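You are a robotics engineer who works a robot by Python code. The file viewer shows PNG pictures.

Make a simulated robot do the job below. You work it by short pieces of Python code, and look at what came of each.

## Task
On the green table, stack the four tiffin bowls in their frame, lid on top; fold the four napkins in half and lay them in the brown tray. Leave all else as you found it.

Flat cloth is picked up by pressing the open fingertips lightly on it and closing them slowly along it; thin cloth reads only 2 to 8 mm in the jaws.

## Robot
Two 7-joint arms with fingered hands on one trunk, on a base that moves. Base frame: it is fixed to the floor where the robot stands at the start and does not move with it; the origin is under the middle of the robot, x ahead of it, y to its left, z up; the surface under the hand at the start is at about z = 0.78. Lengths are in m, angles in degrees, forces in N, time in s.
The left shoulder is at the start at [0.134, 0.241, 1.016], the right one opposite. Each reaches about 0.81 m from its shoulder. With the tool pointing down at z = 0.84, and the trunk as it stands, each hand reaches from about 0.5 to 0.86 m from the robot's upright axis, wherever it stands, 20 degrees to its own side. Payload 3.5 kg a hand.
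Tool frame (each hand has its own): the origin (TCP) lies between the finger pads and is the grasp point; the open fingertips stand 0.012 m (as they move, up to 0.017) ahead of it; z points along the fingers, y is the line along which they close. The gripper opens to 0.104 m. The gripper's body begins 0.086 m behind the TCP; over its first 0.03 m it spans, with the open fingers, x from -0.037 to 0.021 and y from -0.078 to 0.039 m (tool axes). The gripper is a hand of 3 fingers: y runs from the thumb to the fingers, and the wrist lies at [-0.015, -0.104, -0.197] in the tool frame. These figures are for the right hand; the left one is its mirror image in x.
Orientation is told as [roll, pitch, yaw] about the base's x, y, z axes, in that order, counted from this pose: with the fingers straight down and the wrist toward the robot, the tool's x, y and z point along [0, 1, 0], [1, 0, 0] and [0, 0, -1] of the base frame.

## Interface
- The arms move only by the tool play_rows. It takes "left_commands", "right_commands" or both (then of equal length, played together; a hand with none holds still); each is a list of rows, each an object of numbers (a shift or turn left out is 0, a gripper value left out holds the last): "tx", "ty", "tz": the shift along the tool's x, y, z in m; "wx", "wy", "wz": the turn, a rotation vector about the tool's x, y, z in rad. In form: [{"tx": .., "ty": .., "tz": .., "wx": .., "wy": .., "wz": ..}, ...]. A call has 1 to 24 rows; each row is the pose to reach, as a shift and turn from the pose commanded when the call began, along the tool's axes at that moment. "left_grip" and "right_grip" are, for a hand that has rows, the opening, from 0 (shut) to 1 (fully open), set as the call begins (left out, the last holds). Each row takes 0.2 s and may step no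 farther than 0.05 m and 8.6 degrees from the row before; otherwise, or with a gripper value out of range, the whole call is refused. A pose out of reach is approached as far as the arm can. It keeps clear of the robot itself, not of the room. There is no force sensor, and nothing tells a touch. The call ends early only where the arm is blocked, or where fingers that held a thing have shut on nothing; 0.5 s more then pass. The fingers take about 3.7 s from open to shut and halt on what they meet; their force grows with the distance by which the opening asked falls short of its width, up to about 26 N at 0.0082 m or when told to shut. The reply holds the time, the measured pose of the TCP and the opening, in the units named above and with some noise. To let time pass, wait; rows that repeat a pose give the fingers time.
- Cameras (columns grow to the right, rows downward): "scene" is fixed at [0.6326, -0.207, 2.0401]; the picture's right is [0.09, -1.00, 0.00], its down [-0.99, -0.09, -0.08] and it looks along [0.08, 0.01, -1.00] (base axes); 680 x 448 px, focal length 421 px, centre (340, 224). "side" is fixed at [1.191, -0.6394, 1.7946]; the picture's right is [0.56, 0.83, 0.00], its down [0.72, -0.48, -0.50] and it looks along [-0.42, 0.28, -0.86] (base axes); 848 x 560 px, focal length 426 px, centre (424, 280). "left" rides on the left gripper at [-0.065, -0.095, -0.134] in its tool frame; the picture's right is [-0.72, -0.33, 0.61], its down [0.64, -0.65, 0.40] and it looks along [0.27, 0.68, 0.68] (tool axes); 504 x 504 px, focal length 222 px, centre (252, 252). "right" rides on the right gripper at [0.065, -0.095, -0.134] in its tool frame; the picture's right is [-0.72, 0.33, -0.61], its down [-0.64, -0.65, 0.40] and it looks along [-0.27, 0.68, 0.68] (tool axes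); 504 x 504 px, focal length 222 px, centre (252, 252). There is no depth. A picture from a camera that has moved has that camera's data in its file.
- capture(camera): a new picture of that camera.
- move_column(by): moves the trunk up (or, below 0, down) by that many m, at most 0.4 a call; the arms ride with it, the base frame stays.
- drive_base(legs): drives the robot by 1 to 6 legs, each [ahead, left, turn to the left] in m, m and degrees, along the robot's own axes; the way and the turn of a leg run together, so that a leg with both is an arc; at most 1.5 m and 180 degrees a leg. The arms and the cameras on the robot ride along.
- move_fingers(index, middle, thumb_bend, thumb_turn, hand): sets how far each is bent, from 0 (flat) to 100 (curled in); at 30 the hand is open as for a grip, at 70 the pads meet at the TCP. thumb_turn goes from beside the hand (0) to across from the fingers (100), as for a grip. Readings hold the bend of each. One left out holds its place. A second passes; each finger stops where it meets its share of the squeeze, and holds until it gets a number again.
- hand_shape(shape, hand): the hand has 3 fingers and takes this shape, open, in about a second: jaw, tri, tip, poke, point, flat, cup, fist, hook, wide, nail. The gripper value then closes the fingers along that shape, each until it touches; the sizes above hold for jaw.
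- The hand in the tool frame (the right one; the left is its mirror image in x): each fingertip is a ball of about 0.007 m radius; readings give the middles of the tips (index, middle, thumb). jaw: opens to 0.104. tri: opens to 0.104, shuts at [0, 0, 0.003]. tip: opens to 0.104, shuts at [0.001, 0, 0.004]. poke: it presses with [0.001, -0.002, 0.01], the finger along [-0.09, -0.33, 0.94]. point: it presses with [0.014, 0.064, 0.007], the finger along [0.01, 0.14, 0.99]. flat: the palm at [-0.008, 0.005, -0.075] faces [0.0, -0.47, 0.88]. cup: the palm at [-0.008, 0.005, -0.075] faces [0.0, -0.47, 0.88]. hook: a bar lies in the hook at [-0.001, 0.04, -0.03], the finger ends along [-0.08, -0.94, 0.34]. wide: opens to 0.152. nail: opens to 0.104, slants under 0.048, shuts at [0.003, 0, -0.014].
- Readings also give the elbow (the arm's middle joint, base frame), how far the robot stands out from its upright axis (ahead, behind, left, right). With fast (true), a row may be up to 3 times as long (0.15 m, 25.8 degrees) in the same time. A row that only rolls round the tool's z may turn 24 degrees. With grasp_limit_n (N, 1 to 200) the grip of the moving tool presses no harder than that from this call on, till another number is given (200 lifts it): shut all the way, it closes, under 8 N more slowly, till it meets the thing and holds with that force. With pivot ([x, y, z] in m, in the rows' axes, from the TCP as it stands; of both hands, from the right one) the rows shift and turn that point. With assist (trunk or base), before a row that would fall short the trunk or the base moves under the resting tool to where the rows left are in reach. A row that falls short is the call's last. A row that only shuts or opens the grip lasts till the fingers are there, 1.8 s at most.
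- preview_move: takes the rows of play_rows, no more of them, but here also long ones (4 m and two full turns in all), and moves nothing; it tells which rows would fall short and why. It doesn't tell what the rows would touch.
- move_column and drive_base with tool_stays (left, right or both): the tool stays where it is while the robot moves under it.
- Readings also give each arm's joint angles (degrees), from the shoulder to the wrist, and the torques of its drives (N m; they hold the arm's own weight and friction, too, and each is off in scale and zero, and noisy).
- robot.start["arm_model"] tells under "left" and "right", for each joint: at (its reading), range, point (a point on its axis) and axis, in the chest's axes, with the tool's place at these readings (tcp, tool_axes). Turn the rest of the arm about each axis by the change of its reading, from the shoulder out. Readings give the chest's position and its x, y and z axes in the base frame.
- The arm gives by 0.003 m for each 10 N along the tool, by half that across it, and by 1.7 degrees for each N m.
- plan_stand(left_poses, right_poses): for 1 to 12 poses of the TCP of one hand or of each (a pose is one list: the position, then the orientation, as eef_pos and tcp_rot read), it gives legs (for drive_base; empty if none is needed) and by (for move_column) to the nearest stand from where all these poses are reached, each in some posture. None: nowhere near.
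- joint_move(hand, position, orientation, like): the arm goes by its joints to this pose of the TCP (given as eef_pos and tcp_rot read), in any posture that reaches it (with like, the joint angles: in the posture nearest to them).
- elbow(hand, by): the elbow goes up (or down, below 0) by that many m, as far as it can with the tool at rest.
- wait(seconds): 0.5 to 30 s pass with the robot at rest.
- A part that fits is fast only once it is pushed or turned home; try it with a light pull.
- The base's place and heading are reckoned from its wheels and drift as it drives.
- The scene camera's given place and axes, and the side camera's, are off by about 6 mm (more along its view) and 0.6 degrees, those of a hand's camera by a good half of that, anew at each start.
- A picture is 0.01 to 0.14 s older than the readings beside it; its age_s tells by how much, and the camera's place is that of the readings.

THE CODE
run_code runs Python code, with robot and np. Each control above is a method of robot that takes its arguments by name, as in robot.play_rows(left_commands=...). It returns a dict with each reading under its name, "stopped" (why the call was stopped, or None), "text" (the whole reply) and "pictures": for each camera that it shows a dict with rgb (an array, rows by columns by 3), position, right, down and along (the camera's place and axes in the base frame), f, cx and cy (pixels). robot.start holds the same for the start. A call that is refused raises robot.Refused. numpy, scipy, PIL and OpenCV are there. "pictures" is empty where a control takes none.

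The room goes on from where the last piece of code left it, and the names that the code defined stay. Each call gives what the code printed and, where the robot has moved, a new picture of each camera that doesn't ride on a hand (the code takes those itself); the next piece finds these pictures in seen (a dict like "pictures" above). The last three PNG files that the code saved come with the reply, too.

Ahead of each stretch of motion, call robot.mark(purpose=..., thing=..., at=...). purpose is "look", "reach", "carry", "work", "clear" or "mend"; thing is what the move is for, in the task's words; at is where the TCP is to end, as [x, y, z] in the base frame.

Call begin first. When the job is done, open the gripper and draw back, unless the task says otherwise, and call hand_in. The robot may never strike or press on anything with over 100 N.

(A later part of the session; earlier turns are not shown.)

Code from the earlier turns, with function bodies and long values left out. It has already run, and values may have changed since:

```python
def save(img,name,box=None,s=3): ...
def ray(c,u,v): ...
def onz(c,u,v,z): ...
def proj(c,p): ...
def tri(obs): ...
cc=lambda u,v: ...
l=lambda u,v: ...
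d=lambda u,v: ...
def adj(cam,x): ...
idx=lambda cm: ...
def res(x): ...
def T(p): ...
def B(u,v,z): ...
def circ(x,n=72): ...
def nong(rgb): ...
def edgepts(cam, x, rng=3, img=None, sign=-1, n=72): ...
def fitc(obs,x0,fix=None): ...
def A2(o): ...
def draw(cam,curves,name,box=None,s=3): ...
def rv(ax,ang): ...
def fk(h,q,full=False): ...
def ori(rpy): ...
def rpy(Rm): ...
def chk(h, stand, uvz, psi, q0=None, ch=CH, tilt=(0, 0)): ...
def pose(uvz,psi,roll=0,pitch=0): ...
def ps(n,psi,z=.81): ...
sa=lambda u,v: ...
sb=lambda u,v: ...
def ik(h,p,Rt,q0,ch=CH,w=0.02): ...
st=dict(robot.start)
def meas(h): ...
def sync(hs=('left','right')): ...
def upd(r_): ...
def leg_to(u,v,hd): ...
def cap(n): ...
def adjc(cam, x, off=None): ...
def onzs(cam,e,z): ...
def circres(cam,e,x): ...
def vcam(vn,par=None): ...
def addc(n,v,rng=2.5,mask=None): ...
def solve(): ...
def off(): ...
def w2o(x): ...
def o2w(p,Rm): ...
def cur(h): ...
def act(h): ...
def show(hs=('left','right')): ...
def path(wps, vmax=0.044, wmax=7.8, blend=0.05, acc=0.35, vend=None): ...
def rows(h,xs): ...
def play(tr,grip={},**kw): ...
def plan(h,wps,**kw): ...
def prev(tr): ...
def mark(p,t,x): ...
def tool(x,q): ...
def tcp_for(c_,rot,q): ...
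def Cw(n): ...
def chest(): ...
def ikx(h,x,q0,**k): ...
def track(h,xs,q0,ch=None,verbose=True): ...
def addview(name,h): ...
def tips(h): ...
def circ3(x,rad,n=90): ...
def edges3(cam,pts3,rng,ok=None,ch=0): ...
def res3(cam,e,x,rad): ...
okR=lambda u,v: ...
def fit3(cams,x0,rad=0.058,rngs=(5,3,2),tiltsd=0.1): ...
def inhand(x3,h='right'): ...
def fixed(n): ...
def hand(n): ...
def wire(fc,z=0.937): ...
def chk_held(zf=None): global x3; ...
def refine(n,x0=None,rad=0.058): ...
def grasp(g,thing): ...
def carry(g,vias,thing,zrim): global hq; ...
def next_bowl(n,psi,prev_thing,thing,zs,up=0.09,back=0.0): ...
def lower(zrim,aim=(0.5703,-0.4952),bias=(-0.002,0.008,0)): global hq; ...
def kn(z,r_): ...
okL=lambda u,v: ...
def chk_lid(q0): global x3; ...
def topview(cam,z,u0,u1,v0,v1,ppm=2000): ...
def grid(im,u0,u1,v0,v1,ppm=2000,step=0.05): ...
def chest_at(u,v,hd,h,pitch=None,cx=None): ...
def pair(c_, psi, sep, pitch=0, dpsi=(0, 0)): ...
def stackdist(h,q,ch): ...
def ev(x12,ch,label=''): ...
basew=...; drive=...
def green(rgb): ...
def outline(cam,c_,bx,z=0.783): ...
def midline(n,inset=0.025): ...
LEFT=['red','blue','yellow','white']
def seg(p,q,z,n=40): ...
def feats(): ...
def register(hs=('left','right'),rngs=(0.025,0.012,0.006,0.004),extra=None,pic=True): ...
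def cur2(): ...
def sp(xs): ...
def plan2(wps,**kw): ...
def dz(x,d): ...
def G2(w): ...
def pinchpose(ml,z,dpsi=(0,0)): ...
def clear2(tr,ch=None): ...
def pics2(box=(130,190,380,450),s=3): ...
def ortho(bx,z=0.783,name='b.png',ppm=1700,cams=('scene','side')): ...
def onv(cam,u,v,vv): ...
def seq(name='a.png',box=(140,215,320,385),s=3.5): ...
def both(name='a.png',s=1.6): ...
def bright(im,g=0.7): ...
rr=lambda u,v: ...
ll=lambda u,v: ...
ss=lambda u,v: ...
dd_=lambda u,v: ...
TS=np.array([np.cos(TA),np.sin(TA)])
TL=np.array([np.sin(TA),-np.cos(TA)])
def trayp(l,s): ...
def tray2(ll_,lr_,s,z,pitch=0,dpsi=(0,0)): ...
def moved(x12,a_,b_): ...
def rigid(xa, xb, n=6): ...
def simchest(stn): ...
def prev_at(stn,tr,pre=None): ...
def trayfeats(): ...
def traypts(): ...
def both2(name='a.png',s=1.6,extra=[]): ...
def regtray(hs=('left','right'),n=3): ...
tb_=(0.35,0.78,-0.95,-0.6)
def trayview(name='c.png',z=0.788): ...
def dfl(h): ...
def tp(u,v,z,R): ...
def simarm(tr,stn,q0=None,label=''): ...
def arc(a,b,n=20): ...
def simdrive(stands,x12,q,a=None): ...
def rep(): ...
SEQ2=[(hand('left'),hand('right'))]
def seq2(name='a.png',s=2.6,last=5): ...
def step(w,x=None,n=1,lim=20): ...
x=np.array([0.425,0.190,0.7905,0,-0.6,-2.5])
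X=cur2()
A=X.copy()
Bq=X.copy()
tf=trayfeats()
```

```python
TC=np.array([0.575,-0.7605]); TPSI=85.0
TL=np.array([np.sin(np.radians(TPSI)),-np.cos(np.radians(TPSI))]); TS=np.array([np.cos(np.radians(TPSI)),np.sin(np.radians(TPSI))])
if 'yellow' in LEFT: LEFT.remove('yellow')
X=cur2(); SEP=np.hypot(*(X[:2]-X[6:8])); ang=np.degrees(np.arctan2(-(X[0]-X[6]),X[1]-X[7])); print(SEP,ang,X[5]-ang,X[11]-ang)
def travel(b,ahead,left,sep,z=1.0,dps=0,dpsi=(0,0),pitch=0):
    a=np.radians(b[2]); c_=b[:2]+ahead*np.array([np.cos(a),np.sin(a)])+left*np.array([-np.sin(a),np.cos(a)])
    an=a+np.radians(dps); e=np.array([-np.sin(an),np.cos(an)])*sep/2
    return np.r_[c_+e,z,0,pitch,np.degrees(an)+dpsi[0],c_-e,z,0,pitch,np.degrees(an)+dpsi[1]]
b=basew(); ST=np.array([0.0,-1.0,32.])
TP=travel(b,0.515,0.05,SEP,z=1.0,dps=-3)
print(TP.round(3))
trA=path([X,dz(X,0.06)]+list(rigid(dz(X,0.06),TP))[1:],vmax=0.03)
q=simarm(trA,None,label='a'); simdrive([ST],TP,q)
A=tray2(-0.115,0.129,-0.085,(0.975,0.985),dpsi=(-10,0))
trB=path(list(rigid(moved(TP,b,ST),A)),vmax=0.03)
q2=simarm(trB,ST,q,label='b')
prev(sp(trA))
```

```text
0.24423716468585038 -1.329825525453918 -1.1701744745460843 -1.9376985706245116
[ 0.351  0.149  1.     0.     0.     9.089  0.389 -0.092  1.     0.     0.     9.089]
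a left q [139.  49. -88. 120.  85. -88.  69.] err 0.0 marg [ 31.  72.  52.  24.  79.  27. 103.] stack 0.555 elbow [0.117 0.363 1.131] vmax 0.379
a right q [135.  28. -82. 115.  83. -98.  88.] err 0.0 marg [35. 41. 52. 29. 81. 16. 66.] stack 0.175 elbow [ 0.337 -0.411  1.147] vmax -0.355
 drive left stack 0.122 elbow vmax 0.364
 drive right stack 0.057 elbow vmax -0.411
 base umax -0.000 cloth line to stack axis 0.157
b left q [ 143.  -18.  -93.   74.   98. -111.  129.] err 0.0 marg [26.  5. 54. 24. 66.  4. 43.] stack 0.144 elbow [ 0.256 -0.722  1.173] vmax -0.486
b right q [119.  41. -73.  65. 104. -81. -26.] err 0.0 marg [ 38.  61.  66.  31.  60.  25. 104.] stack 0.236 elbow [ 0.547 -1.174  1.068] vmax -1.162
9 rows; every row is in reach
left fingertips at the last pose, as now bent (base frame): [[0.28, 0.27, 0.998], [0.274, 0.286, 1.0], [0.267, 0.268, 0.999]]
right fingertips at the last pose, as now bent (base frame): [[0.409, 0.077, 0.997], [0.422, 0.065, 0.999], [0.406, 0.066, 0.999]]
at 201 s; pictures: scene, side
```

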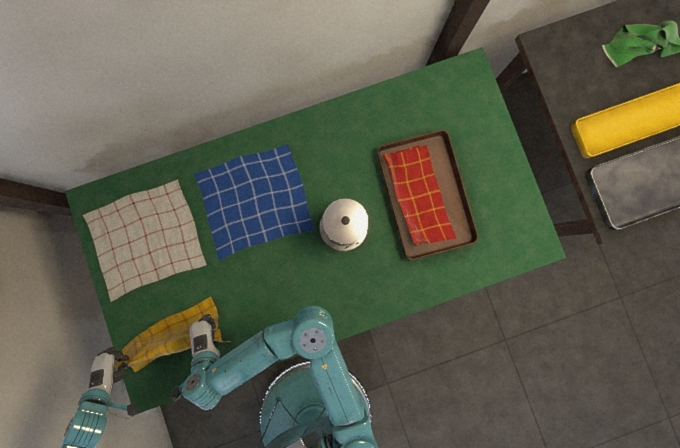

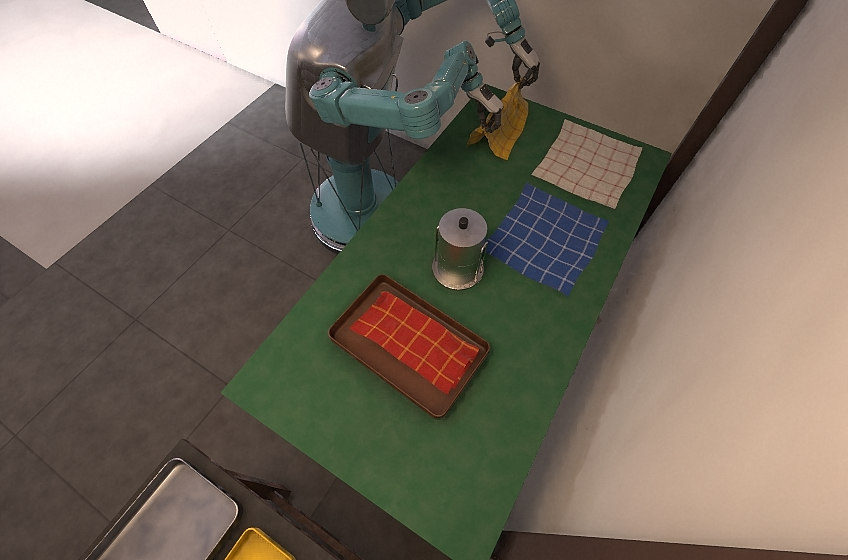

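```python
ST=np.array([-0.005,-1.03,33.])
simdrive([ST],TP,q)
trB=path(list(rigid(moved(TP,b,ST),A)),vmax=0.03)
q2=simarm(trB,ST,q,label='b')
q3=simarm(path([A,tray2(-0.115,0.129,0.03,0.82,dpsi=(-10,0))]),ST,q2,label='c')
mark('carry','yellow napkin',np.r_[trayp(0,0),0.82])
play(sp(trA))
print(st['stopped']); show()
both('a.png')
```

```text
drive left stack 0.137 elbow vmax 0.364
 drive right stack 0.066 elbow vmax -0.411
 base umax -0.005 cloth line to stack axis 0.166
b left q [ 142.  -15.  -94.   75.   95. -110.  126.] err 0.0 marg [27.  8. 53. 24. 69.  5. 46.] stack 0.163 elbow [ 0.245 -0.731  1.171] vmax -0.513
b right q [119.  37. -74.  60. 103. -81. -27.] err 0.0 marg [ 38.  60.  66.  32.  61.  25. 103.] stack 0.254 elbow [ 0.545 -1.174  1.071] vmax -1.174
c left q [ 127.   -1. -110.   90.   80.  -94.  131.] err 0.0 marg [28.  8. 37. 54. 69.  5. 41.] stack 0.162 elbow [ 0.248 -0.64   1.101] vmax -0.640
c right q [105.  17. -77.  38.  99. -63. -37.] err 0.0 marg [ 51.  40.  70.  36.  61.  35. 135.] stack 0.204 elbow [ 0.53  -1.067  1.002] vmax -1.067
None
left act [ 0.3495  0.1494  1.0004 -0.3     0.      8.9325] cmd [0.3506 0.1493 1.    ] open 0.0011 q [139.4, 48.9, -88.2, 120.3, 85.8, -87.5, 69.0]
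right act [ 0.389  -0.0913  1.0004  0.2     0.1     8.8325] cmd [ 0.3892 -0.0918  1.    ] open 0.0 q [135.1, 27.7, -82.3, 114.6, 82.9, -98.2, 88.6]
t 202.9 chest [0.052, -0.1052, 1.0241] [0.7629, 0.5636, -0.3167]
at 204 s; pictures: scene, side, a.png
```

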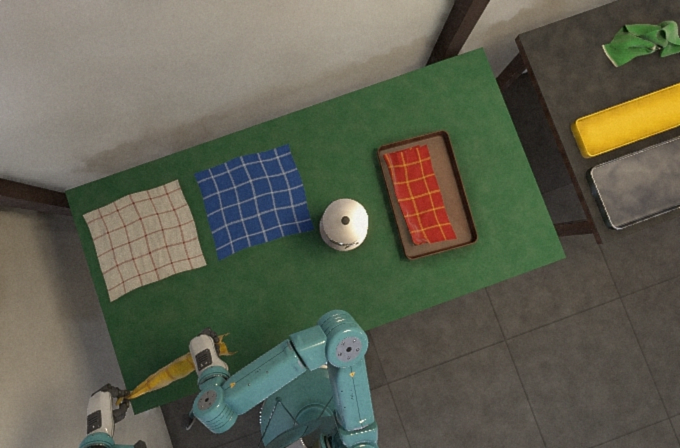

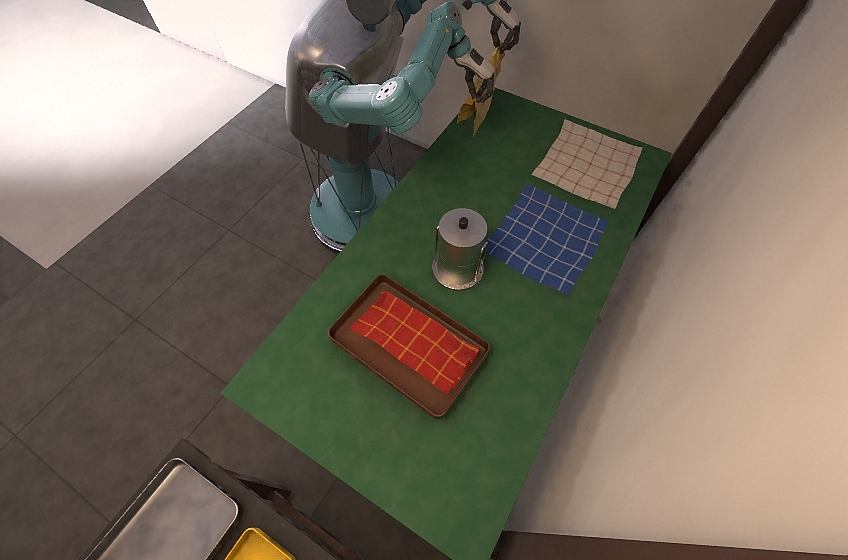

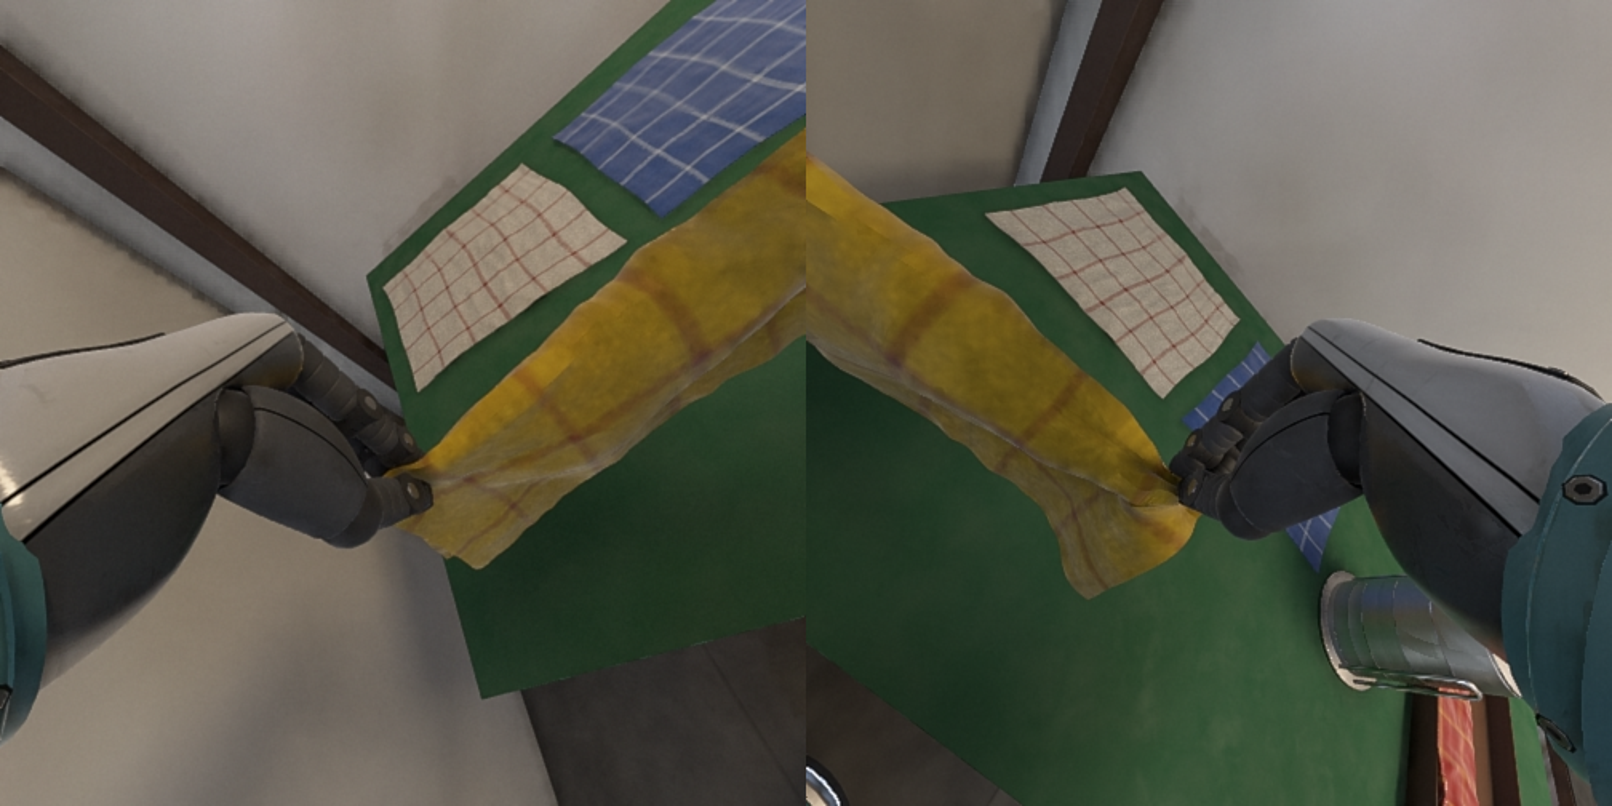

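```python
drive([ST]); print(st['stopped'])
regtray(n=5)
show(); print(basew())
both2('a.png')
```

```text
legs [[-0.238, -0.883, 20.911]] base [ 0.0071 -1.0071 33.4649]
None
offset [-0.0142 -0.0112 -0.0011] change [ 0.004  -0.0204 -0.0069] n 327 med 1.1299172945085214 sd mm [0.308  0.2929 1.0067]
left act [ 0.3408 -0.5953  1.     -0.2     0.     29.8396] cmd [ 0.3408 -0.5953  1.    ] open 0.0011 q [139.3, 48.9, -88.3, 120.2, 85.8, -87.5, 68.8]
right act [ 0.4639 -0.8063  0.9999  0.2     0.2    29.7396] cmd [ 0.4639 -0.8063  0.9999] open 0.0 q [135.1, 27.7, -82.3, 114.6, 82.9, -98.2, 88.6]
t 208.9 chest [0.5023, -0.8234, 1.024] [0.505, 0.8028, -0.3169]
[-0.0014 -1.0241 33.072 ]
at 210 s; pictures: scene, side, a.png
```

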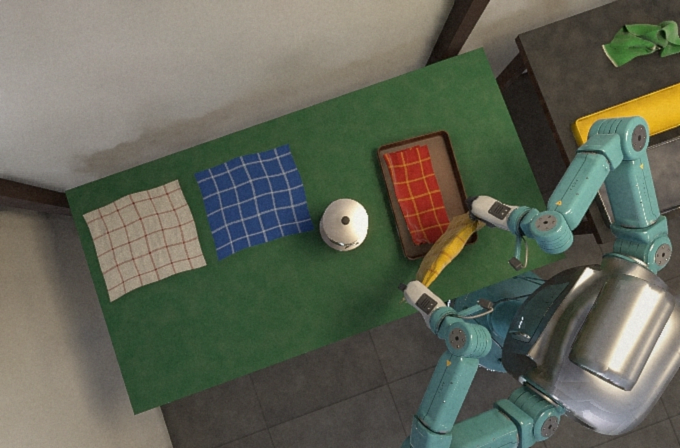

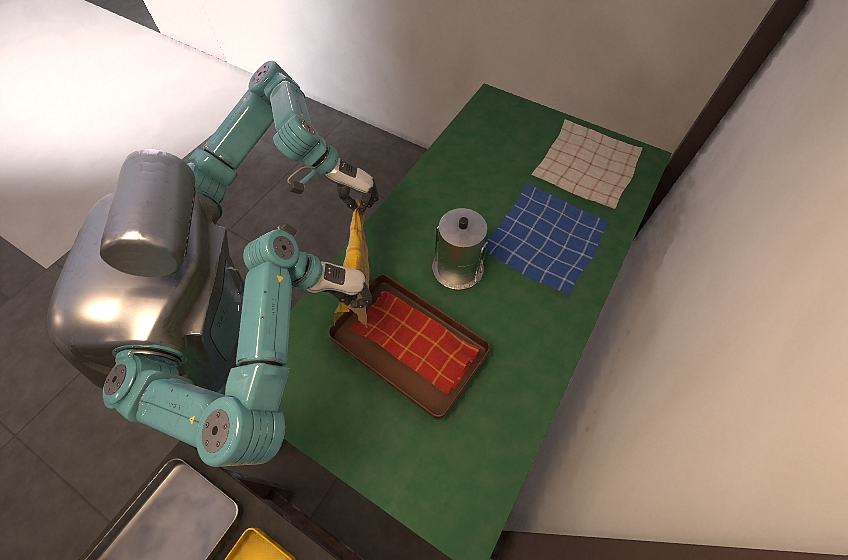

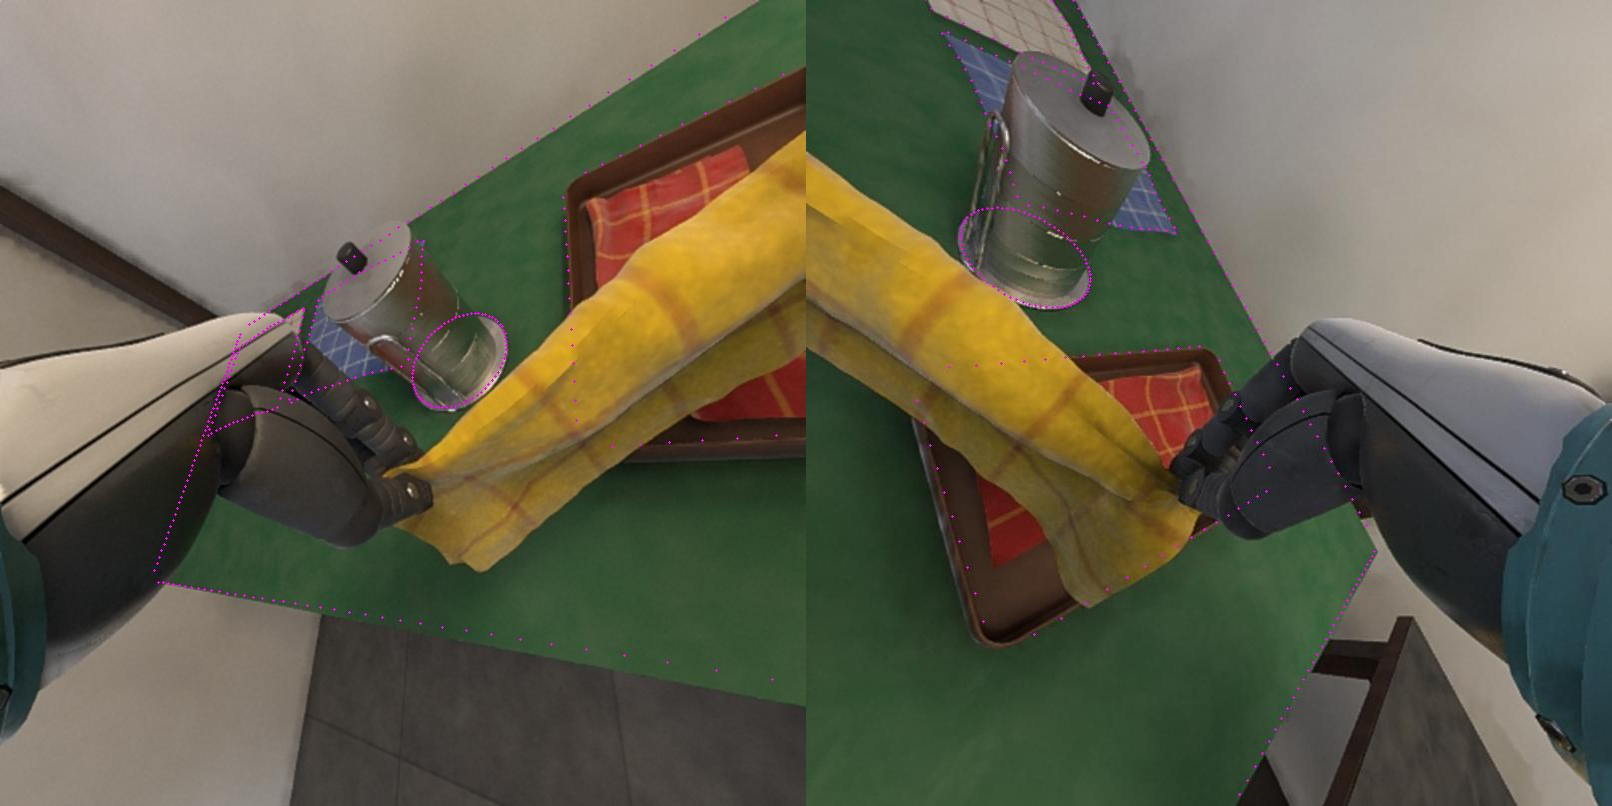

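```python
register(pic=False,rngs=(0.035,0.03,0.025,0.02,0.012))
regtray(n=3)
show(); print(basew())
both2('a.png')
```

```text
offset [-0.0073 -0.0066  0.0138] change [0.0069 0.0046 0.0149] n 158 med 0.9905961978656626 sd mm [0.385  0.4254 1.1342]
offset [-0.0052 -0.0113  0.0156] change [ 0.0021 -0.0047  0.0017] n 229 med 1.0954463972107844 sd mm [0.393  0.2827 1.1798]
left act [ 0.3504 -0.6015  1.     -0.2     0.     30.7915] cmd [ 0.3504 -0.6015  1.    ] open 0.0011 q [139.3, 48.9, -88.3, 120.2, 85.8, -87.5, 68.8]
right act [ 0.477  -0.8105  0.9999  0.2     0.2    30.6915] cmd [ 0.477  -0.8105  0.9999] open 0.0 q [135.1, 27.7, -82.3, 114.6, 82.9, -98.2, 88.6]
t 208.9 chest [0.5023, -0.8234, 1.024] [0.505, 0.8028, -0.3169]
[ 0.0154 -1.0359 34.0239]
at 210 s; pictures: a.png
```

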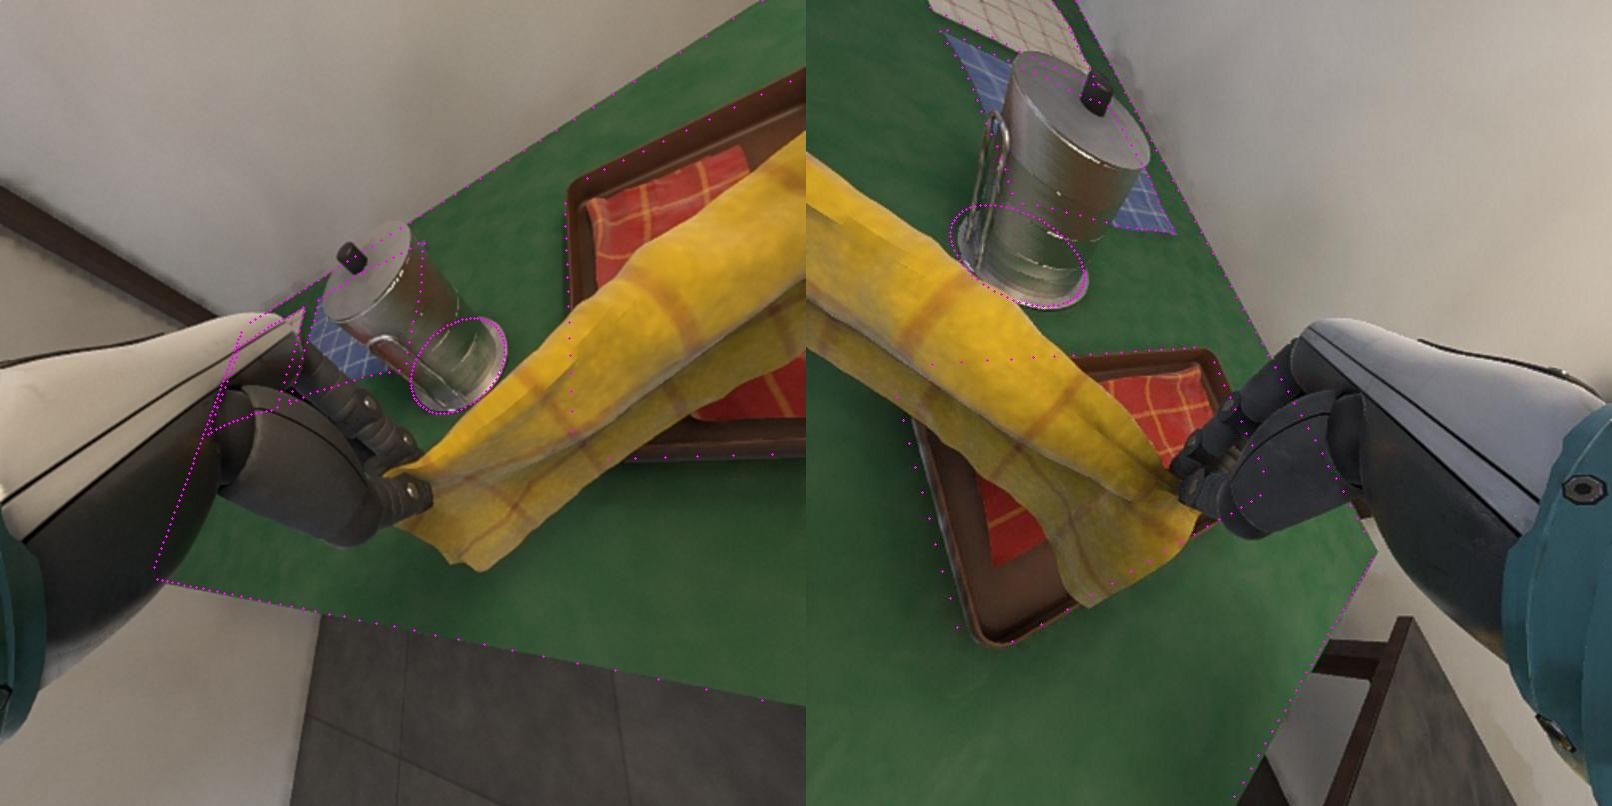

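```python
regtray(hs=('right',),n=3); regtray(hs=('right',),n=3)
print(basew())
A=tray2(-0.115,0.129,-0.075,(0.955,0.975),dpsi=(-10,0))
trB=path(list(rigid(cur2(),A)),vmax=0.03)
simarm(trB,None); prev(sp(trB))
both2('a.png')
```

```text
offset [-0.0107 -0.0086  0.0105] change [-0.0055  0.0027 -0.005 ] n 149 med 1.4905850155785392 sd mm [0.7675 0.3441 1.6297]
offset [-0.0107 -0.0087  0.0106] change [ 0.     -0.0001  0.0001] n 148 med 1.4214168958630073 sd mm [0.7735 0.3485 1.6514]
[ 0.009  -1.0289 33.7405]
 left q [ 141.  -13.  -95.   81.   95. -108.  130.] err 0.0 marg [28. 10. 52. 23. 69.  7. 42.] stack 0.142 elbow [ 0.254 -0.694  1.168] vmax -0.488
 right q [118.  40. -74.  66. 103. -79. -23.] err 0.0 marg [ 39.  60.  65.  31.  61.  25. 102.] stack 0.225 elbow [ 0.559 -1.159  1.066] vmax -1.151
11 rows; every row is in reach
left fingertips at the last pose, as now bent (base frame): [[0.771, -0.552, 0.953], [0.754, -0.55, 0.955], [0.767, -0.565, 0.954]]
right fingertips at the last pose, as now bent (base frame): [[0.99, -0.476, 0.972], [1.004, -0.464, 0.974], [1.0, -0.478, 0.974]]
at 210 s; pictures: scene, side, a.png
```

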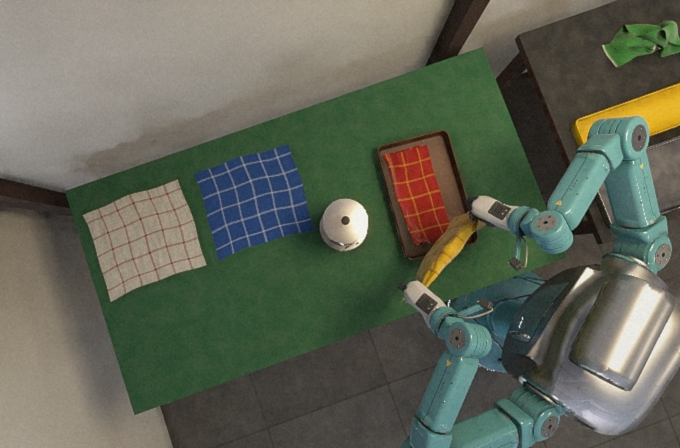

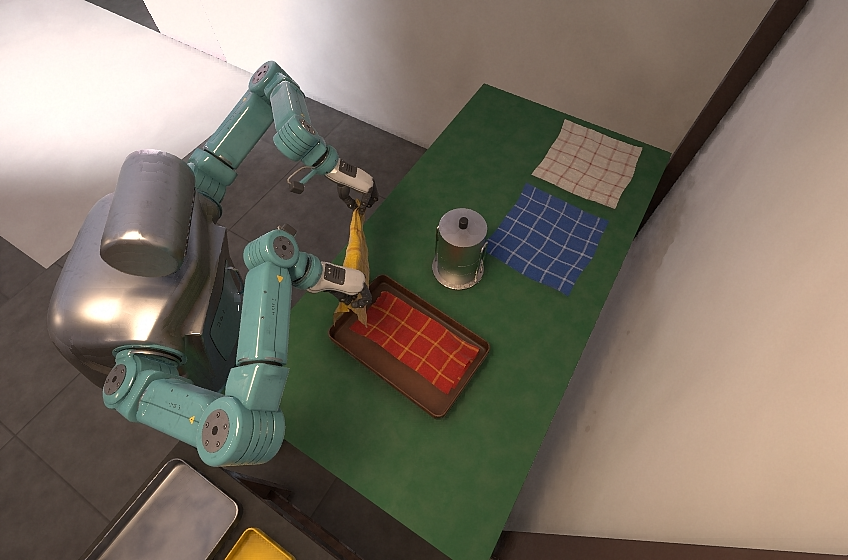

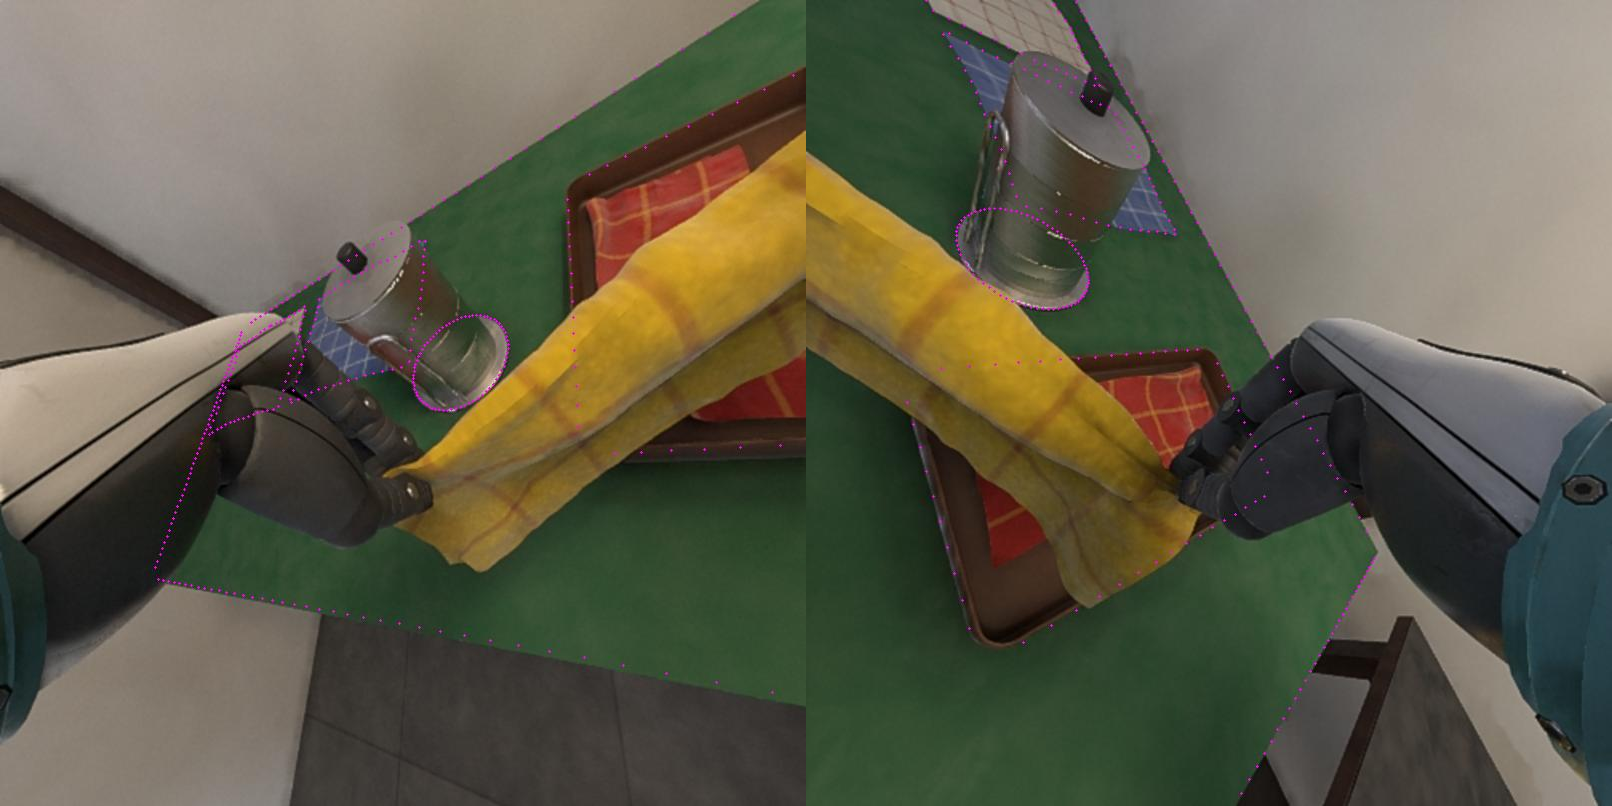

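```python
A=tray2(-0.117,0.127,-0.06,(0.95,0.965),dpsi=(-10,0))
trB=path(list(rigid(cur2(),A)),vmax=0.03)
play(sp(trB)); print(st['stopped']); show()
CL,CR,CS,CC=hand('left'),hand('right'),fixed('side'),fixed('scene')
both('a.png')
save(CS['rgb'],'b.png',box=(310,260,510,430),s=5)
save(CC['rgb'],'c.png',box=(360,110,510,280),s=5)
```

```text
Traceback (most recent call last):
  File "code107", line 4, in <module>
    play(sp(trB)); print(st['stopped']); show()
    ~~~~^^^^^^^^^
  File "code12", line 50, in play
    r_=upd(robot.play_rows(**a_,**kw))
           ~~~~~~~~~~~~~~~^^^^^^^^^^^
Refused: row 1 steps farther than a row can; nothing moved
at 210 s; pictures: scene, side
```

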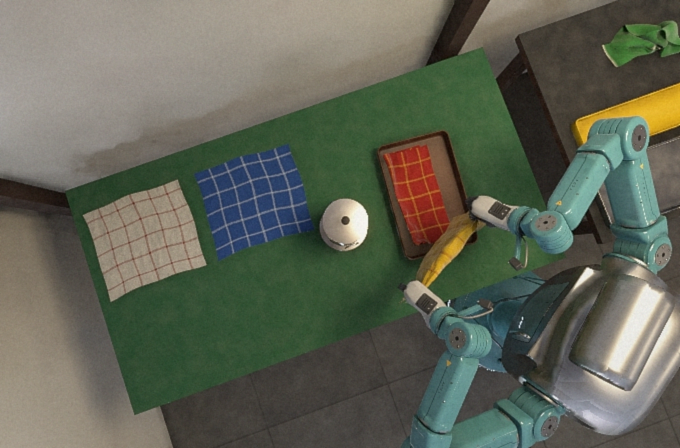

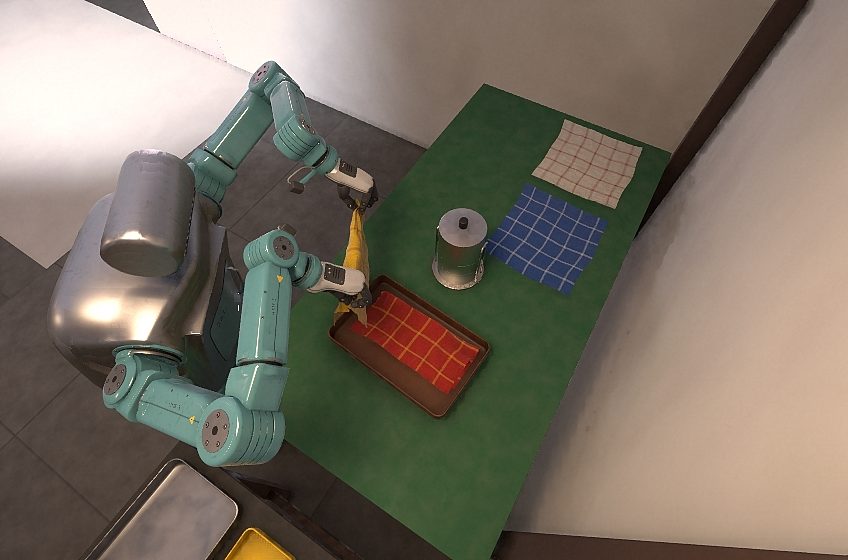

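```python
trB=plan2(list(rigid(cur2(),A)),vmax=0.03)
play(sp(trB)); print(st['stopped']); show()
CL,CR,CS,CC=hand('left'),hand('right'),fixed('side'),fixed('scene')
both('a.png')
save(CS['rgb'],'b.png',box=(310,260,510,430),s=5)
save(CC['rgb'],'c.png',box=(360,110,510,280),s=5)
```

```text
None
left act [ 0.4537 -0.8105  0.9504  0.1    -0.1    74.7081] cmd [ 0.4532 -0.8101  0.95  ] open 0.0008 q [140.7, -10.9, -96.3, 83.7, 95.0, -106.9, 129.1]
right act [ 0.6961 -0.8319  0.9649 -0.3     0.1    84.8081] cmd [ 0.6963 -0.8313  0.965 ] open 0.0 q [116.2, 37.9, -73.3, 65.7, 100.4, -77.6, -21.9]
t 212.6 chest [0.5027, -0.8237, 1.0235] [0.5049, 0.8027, -0.3174]
at 213 s; pictures: scene, side, a.png, b.png, c.png
```

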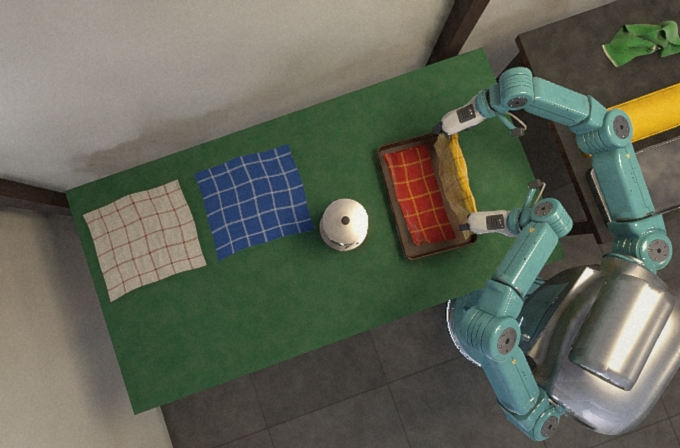

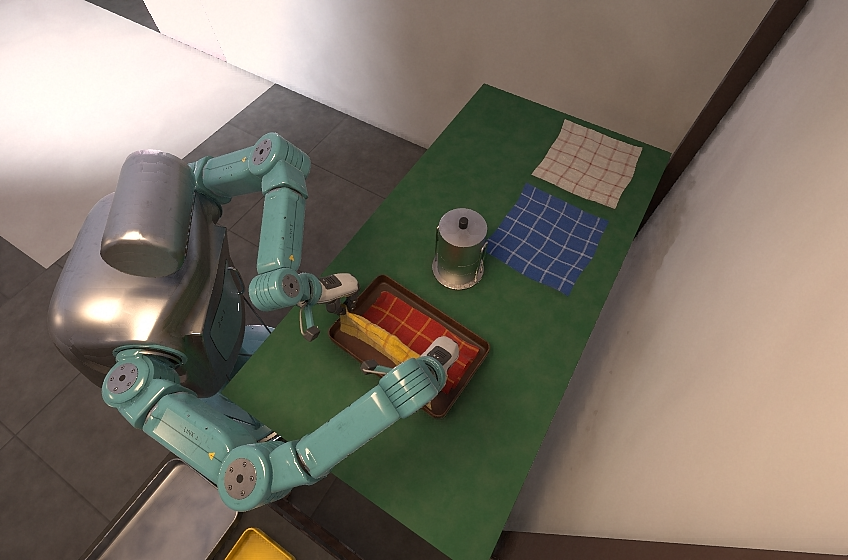

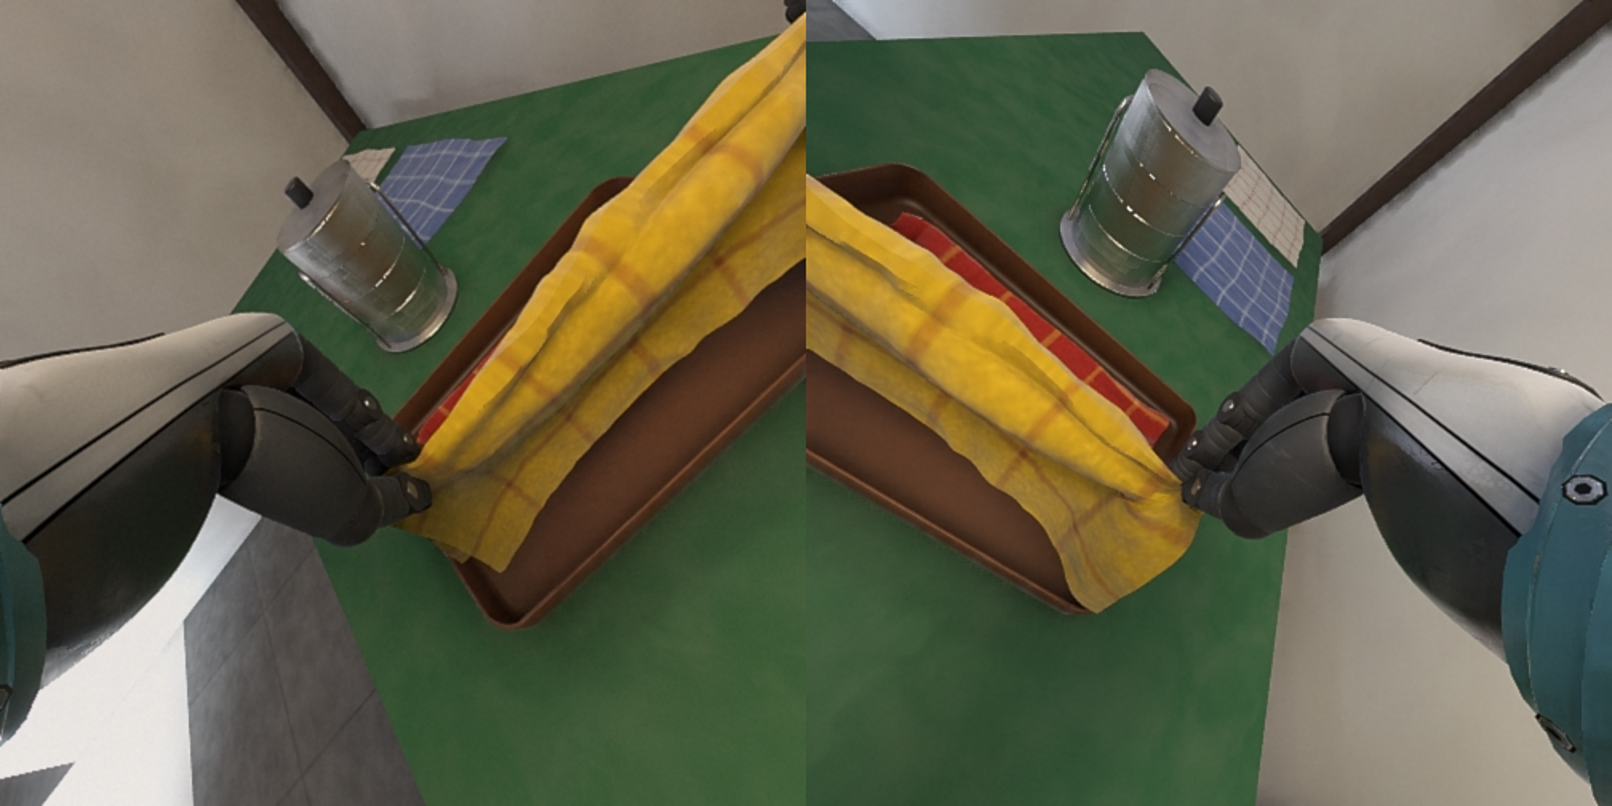

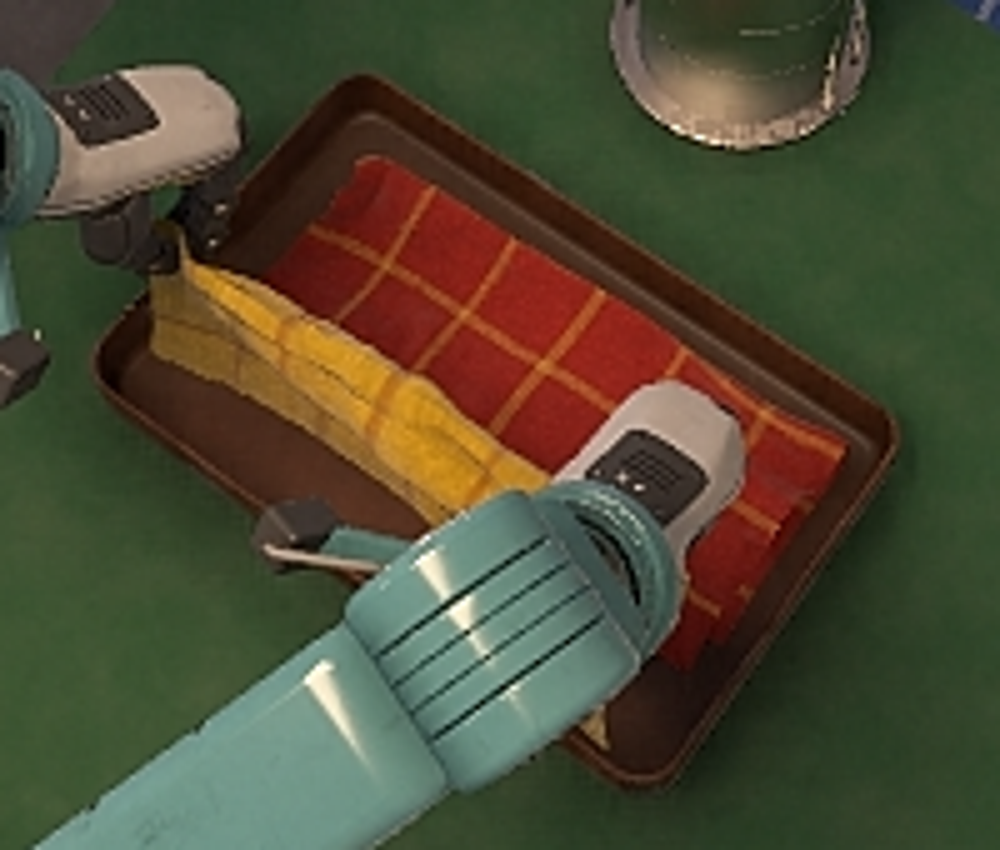

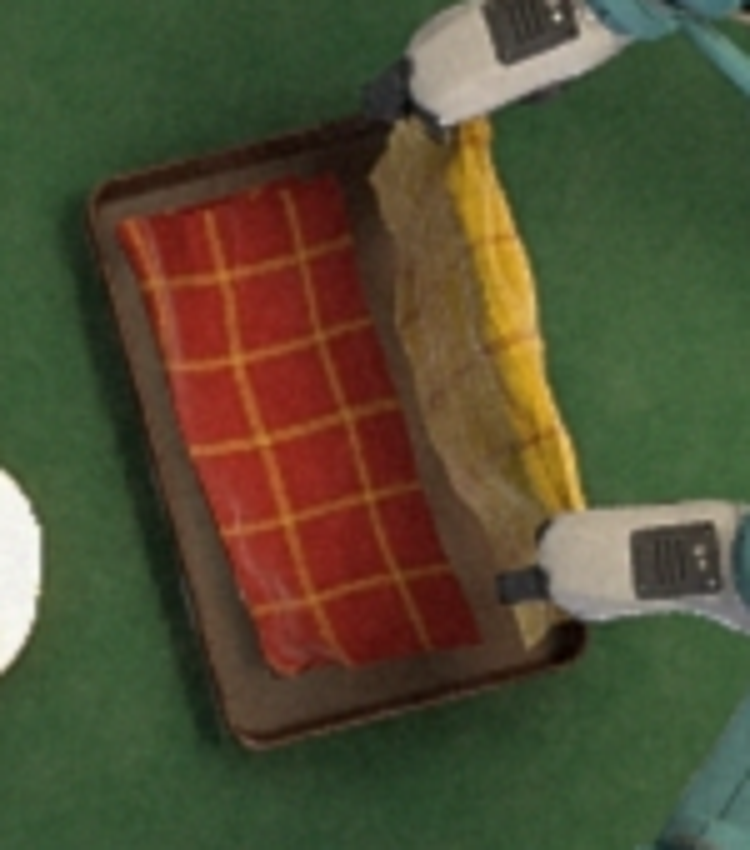

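```python
def ls(p):
    d_=np.array(p[:2])-TC; return np.array([d_@TL,d_@TS,p[2]])
def tri3(obs):
    r_=tri(obs); 
    p=r_[0] if isinstance(r_,tuple) else r_
    return ls(T(p)),(r_[1] if isinstance(r_,tuple) else None)
print('top far',tri3([(CR,182.5,382.5),(CS,431.6,409.6)]))
print('top near',tri3([(CL,313.7,358),(CS,340.4,330.4)]))
print('bot near',tri3([(CL,290.6,351),(CC,465.4,239.6)]))
for z in (0.825,0.835,0.845):
    print(z,[ls(T(onz(CC,*p,z))).round(3) for p in [(434,145.4),(439,134),(440,175),(447,197)]])
print(ls(act('left')),ls(act('right')))
```

```text
top far (array([ 0.1514, -0.1114,  0.8673]), [[-0.0, 0.1], [0.0, -0.0]])
top near (array([-0.1475, -0.0807,  0.8235]), [[0.4, 0.1], [-0.0, -0.2]])
bot near (array([-0.1578, -0.0635,  0.8409]), [[0.6, -1.3], [0.4, 0.4]])
0.825 [array([ 0.135, -0.055,  0.825]), array([ 0.164, -0.079,  0.825]), array([ 0.045, -0.048,  0.825]), array([-0.023, -0.05 ,  0.825])]
0.835 [array([ 0.133, -0.052,  0.835]), array([ 0.162, -0.076,  0.835]), array([ 0.044, -0.045,  0.835]), array([-0.024, -0.047,  0.835])]
0.845 [array([ 0.131, -0.049,  0.845]), array([ 0.16 , -0.073,  0.845]), array([ 0.043, -0.042,  0.845]), array([-0.024, -0.044,  0.845])]
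[-0.1165 -0.0604  0.9504] [ 0.1269 -0.0606  0.9649]
at 213 s; pictures: none, as the robot has not moved
```

```python
LL,LR=-0.118,0.126
def tw(sl,zl,sr,zr,p=0): return tray2(LL,LR,(sl,sr),(zl,zr),pitch=p,dpsi=(-10,0))
W=[tw(-0.062,0.925,-0.058,0.925),tw(-0.056,0.905,-0.040,0.900),tw(-0.036,0.884,-0.024,0.882)]
mark('carry','yellow napkin',np.r_[trayp(0,0.02),0.812])
play(sp(plan2(W,vmax=0.014,blend=0.02))); print(st['stopped']); show()
CL,CR,CS,CC=hand('left'),hand('right'),fixed('side'),fixed('scene')
both('a.png')
ortho(tb_,z=0.787,cams=('scene','left','right'),ppm=1500)
```

```text
None
left act [ 0.4549 -0.7872  0.8842  0.     -0.1    74.7081] cmd [ 0.4543 -0.7861  0.884 ] open 0.0008 q [128.9, -7.3, -97.3, 90.3, 84.3, -107.0, 133.6]
right act [ 0.6986 -0.796   0.8821 -0.3     0.1    84.7081] cmd [ 0.6984 -0.7954  0.882 ] open 0.0 q [108.5, 34.6, -76.7, 64.8, 97.7, -67.6, -22.7]
t 215.4 chest [0.5026, -0.8238, 1.0241] [0.505, 0.8029, -0.3168]
at 215 s; pictures: scene, side, a.png, b.png
```

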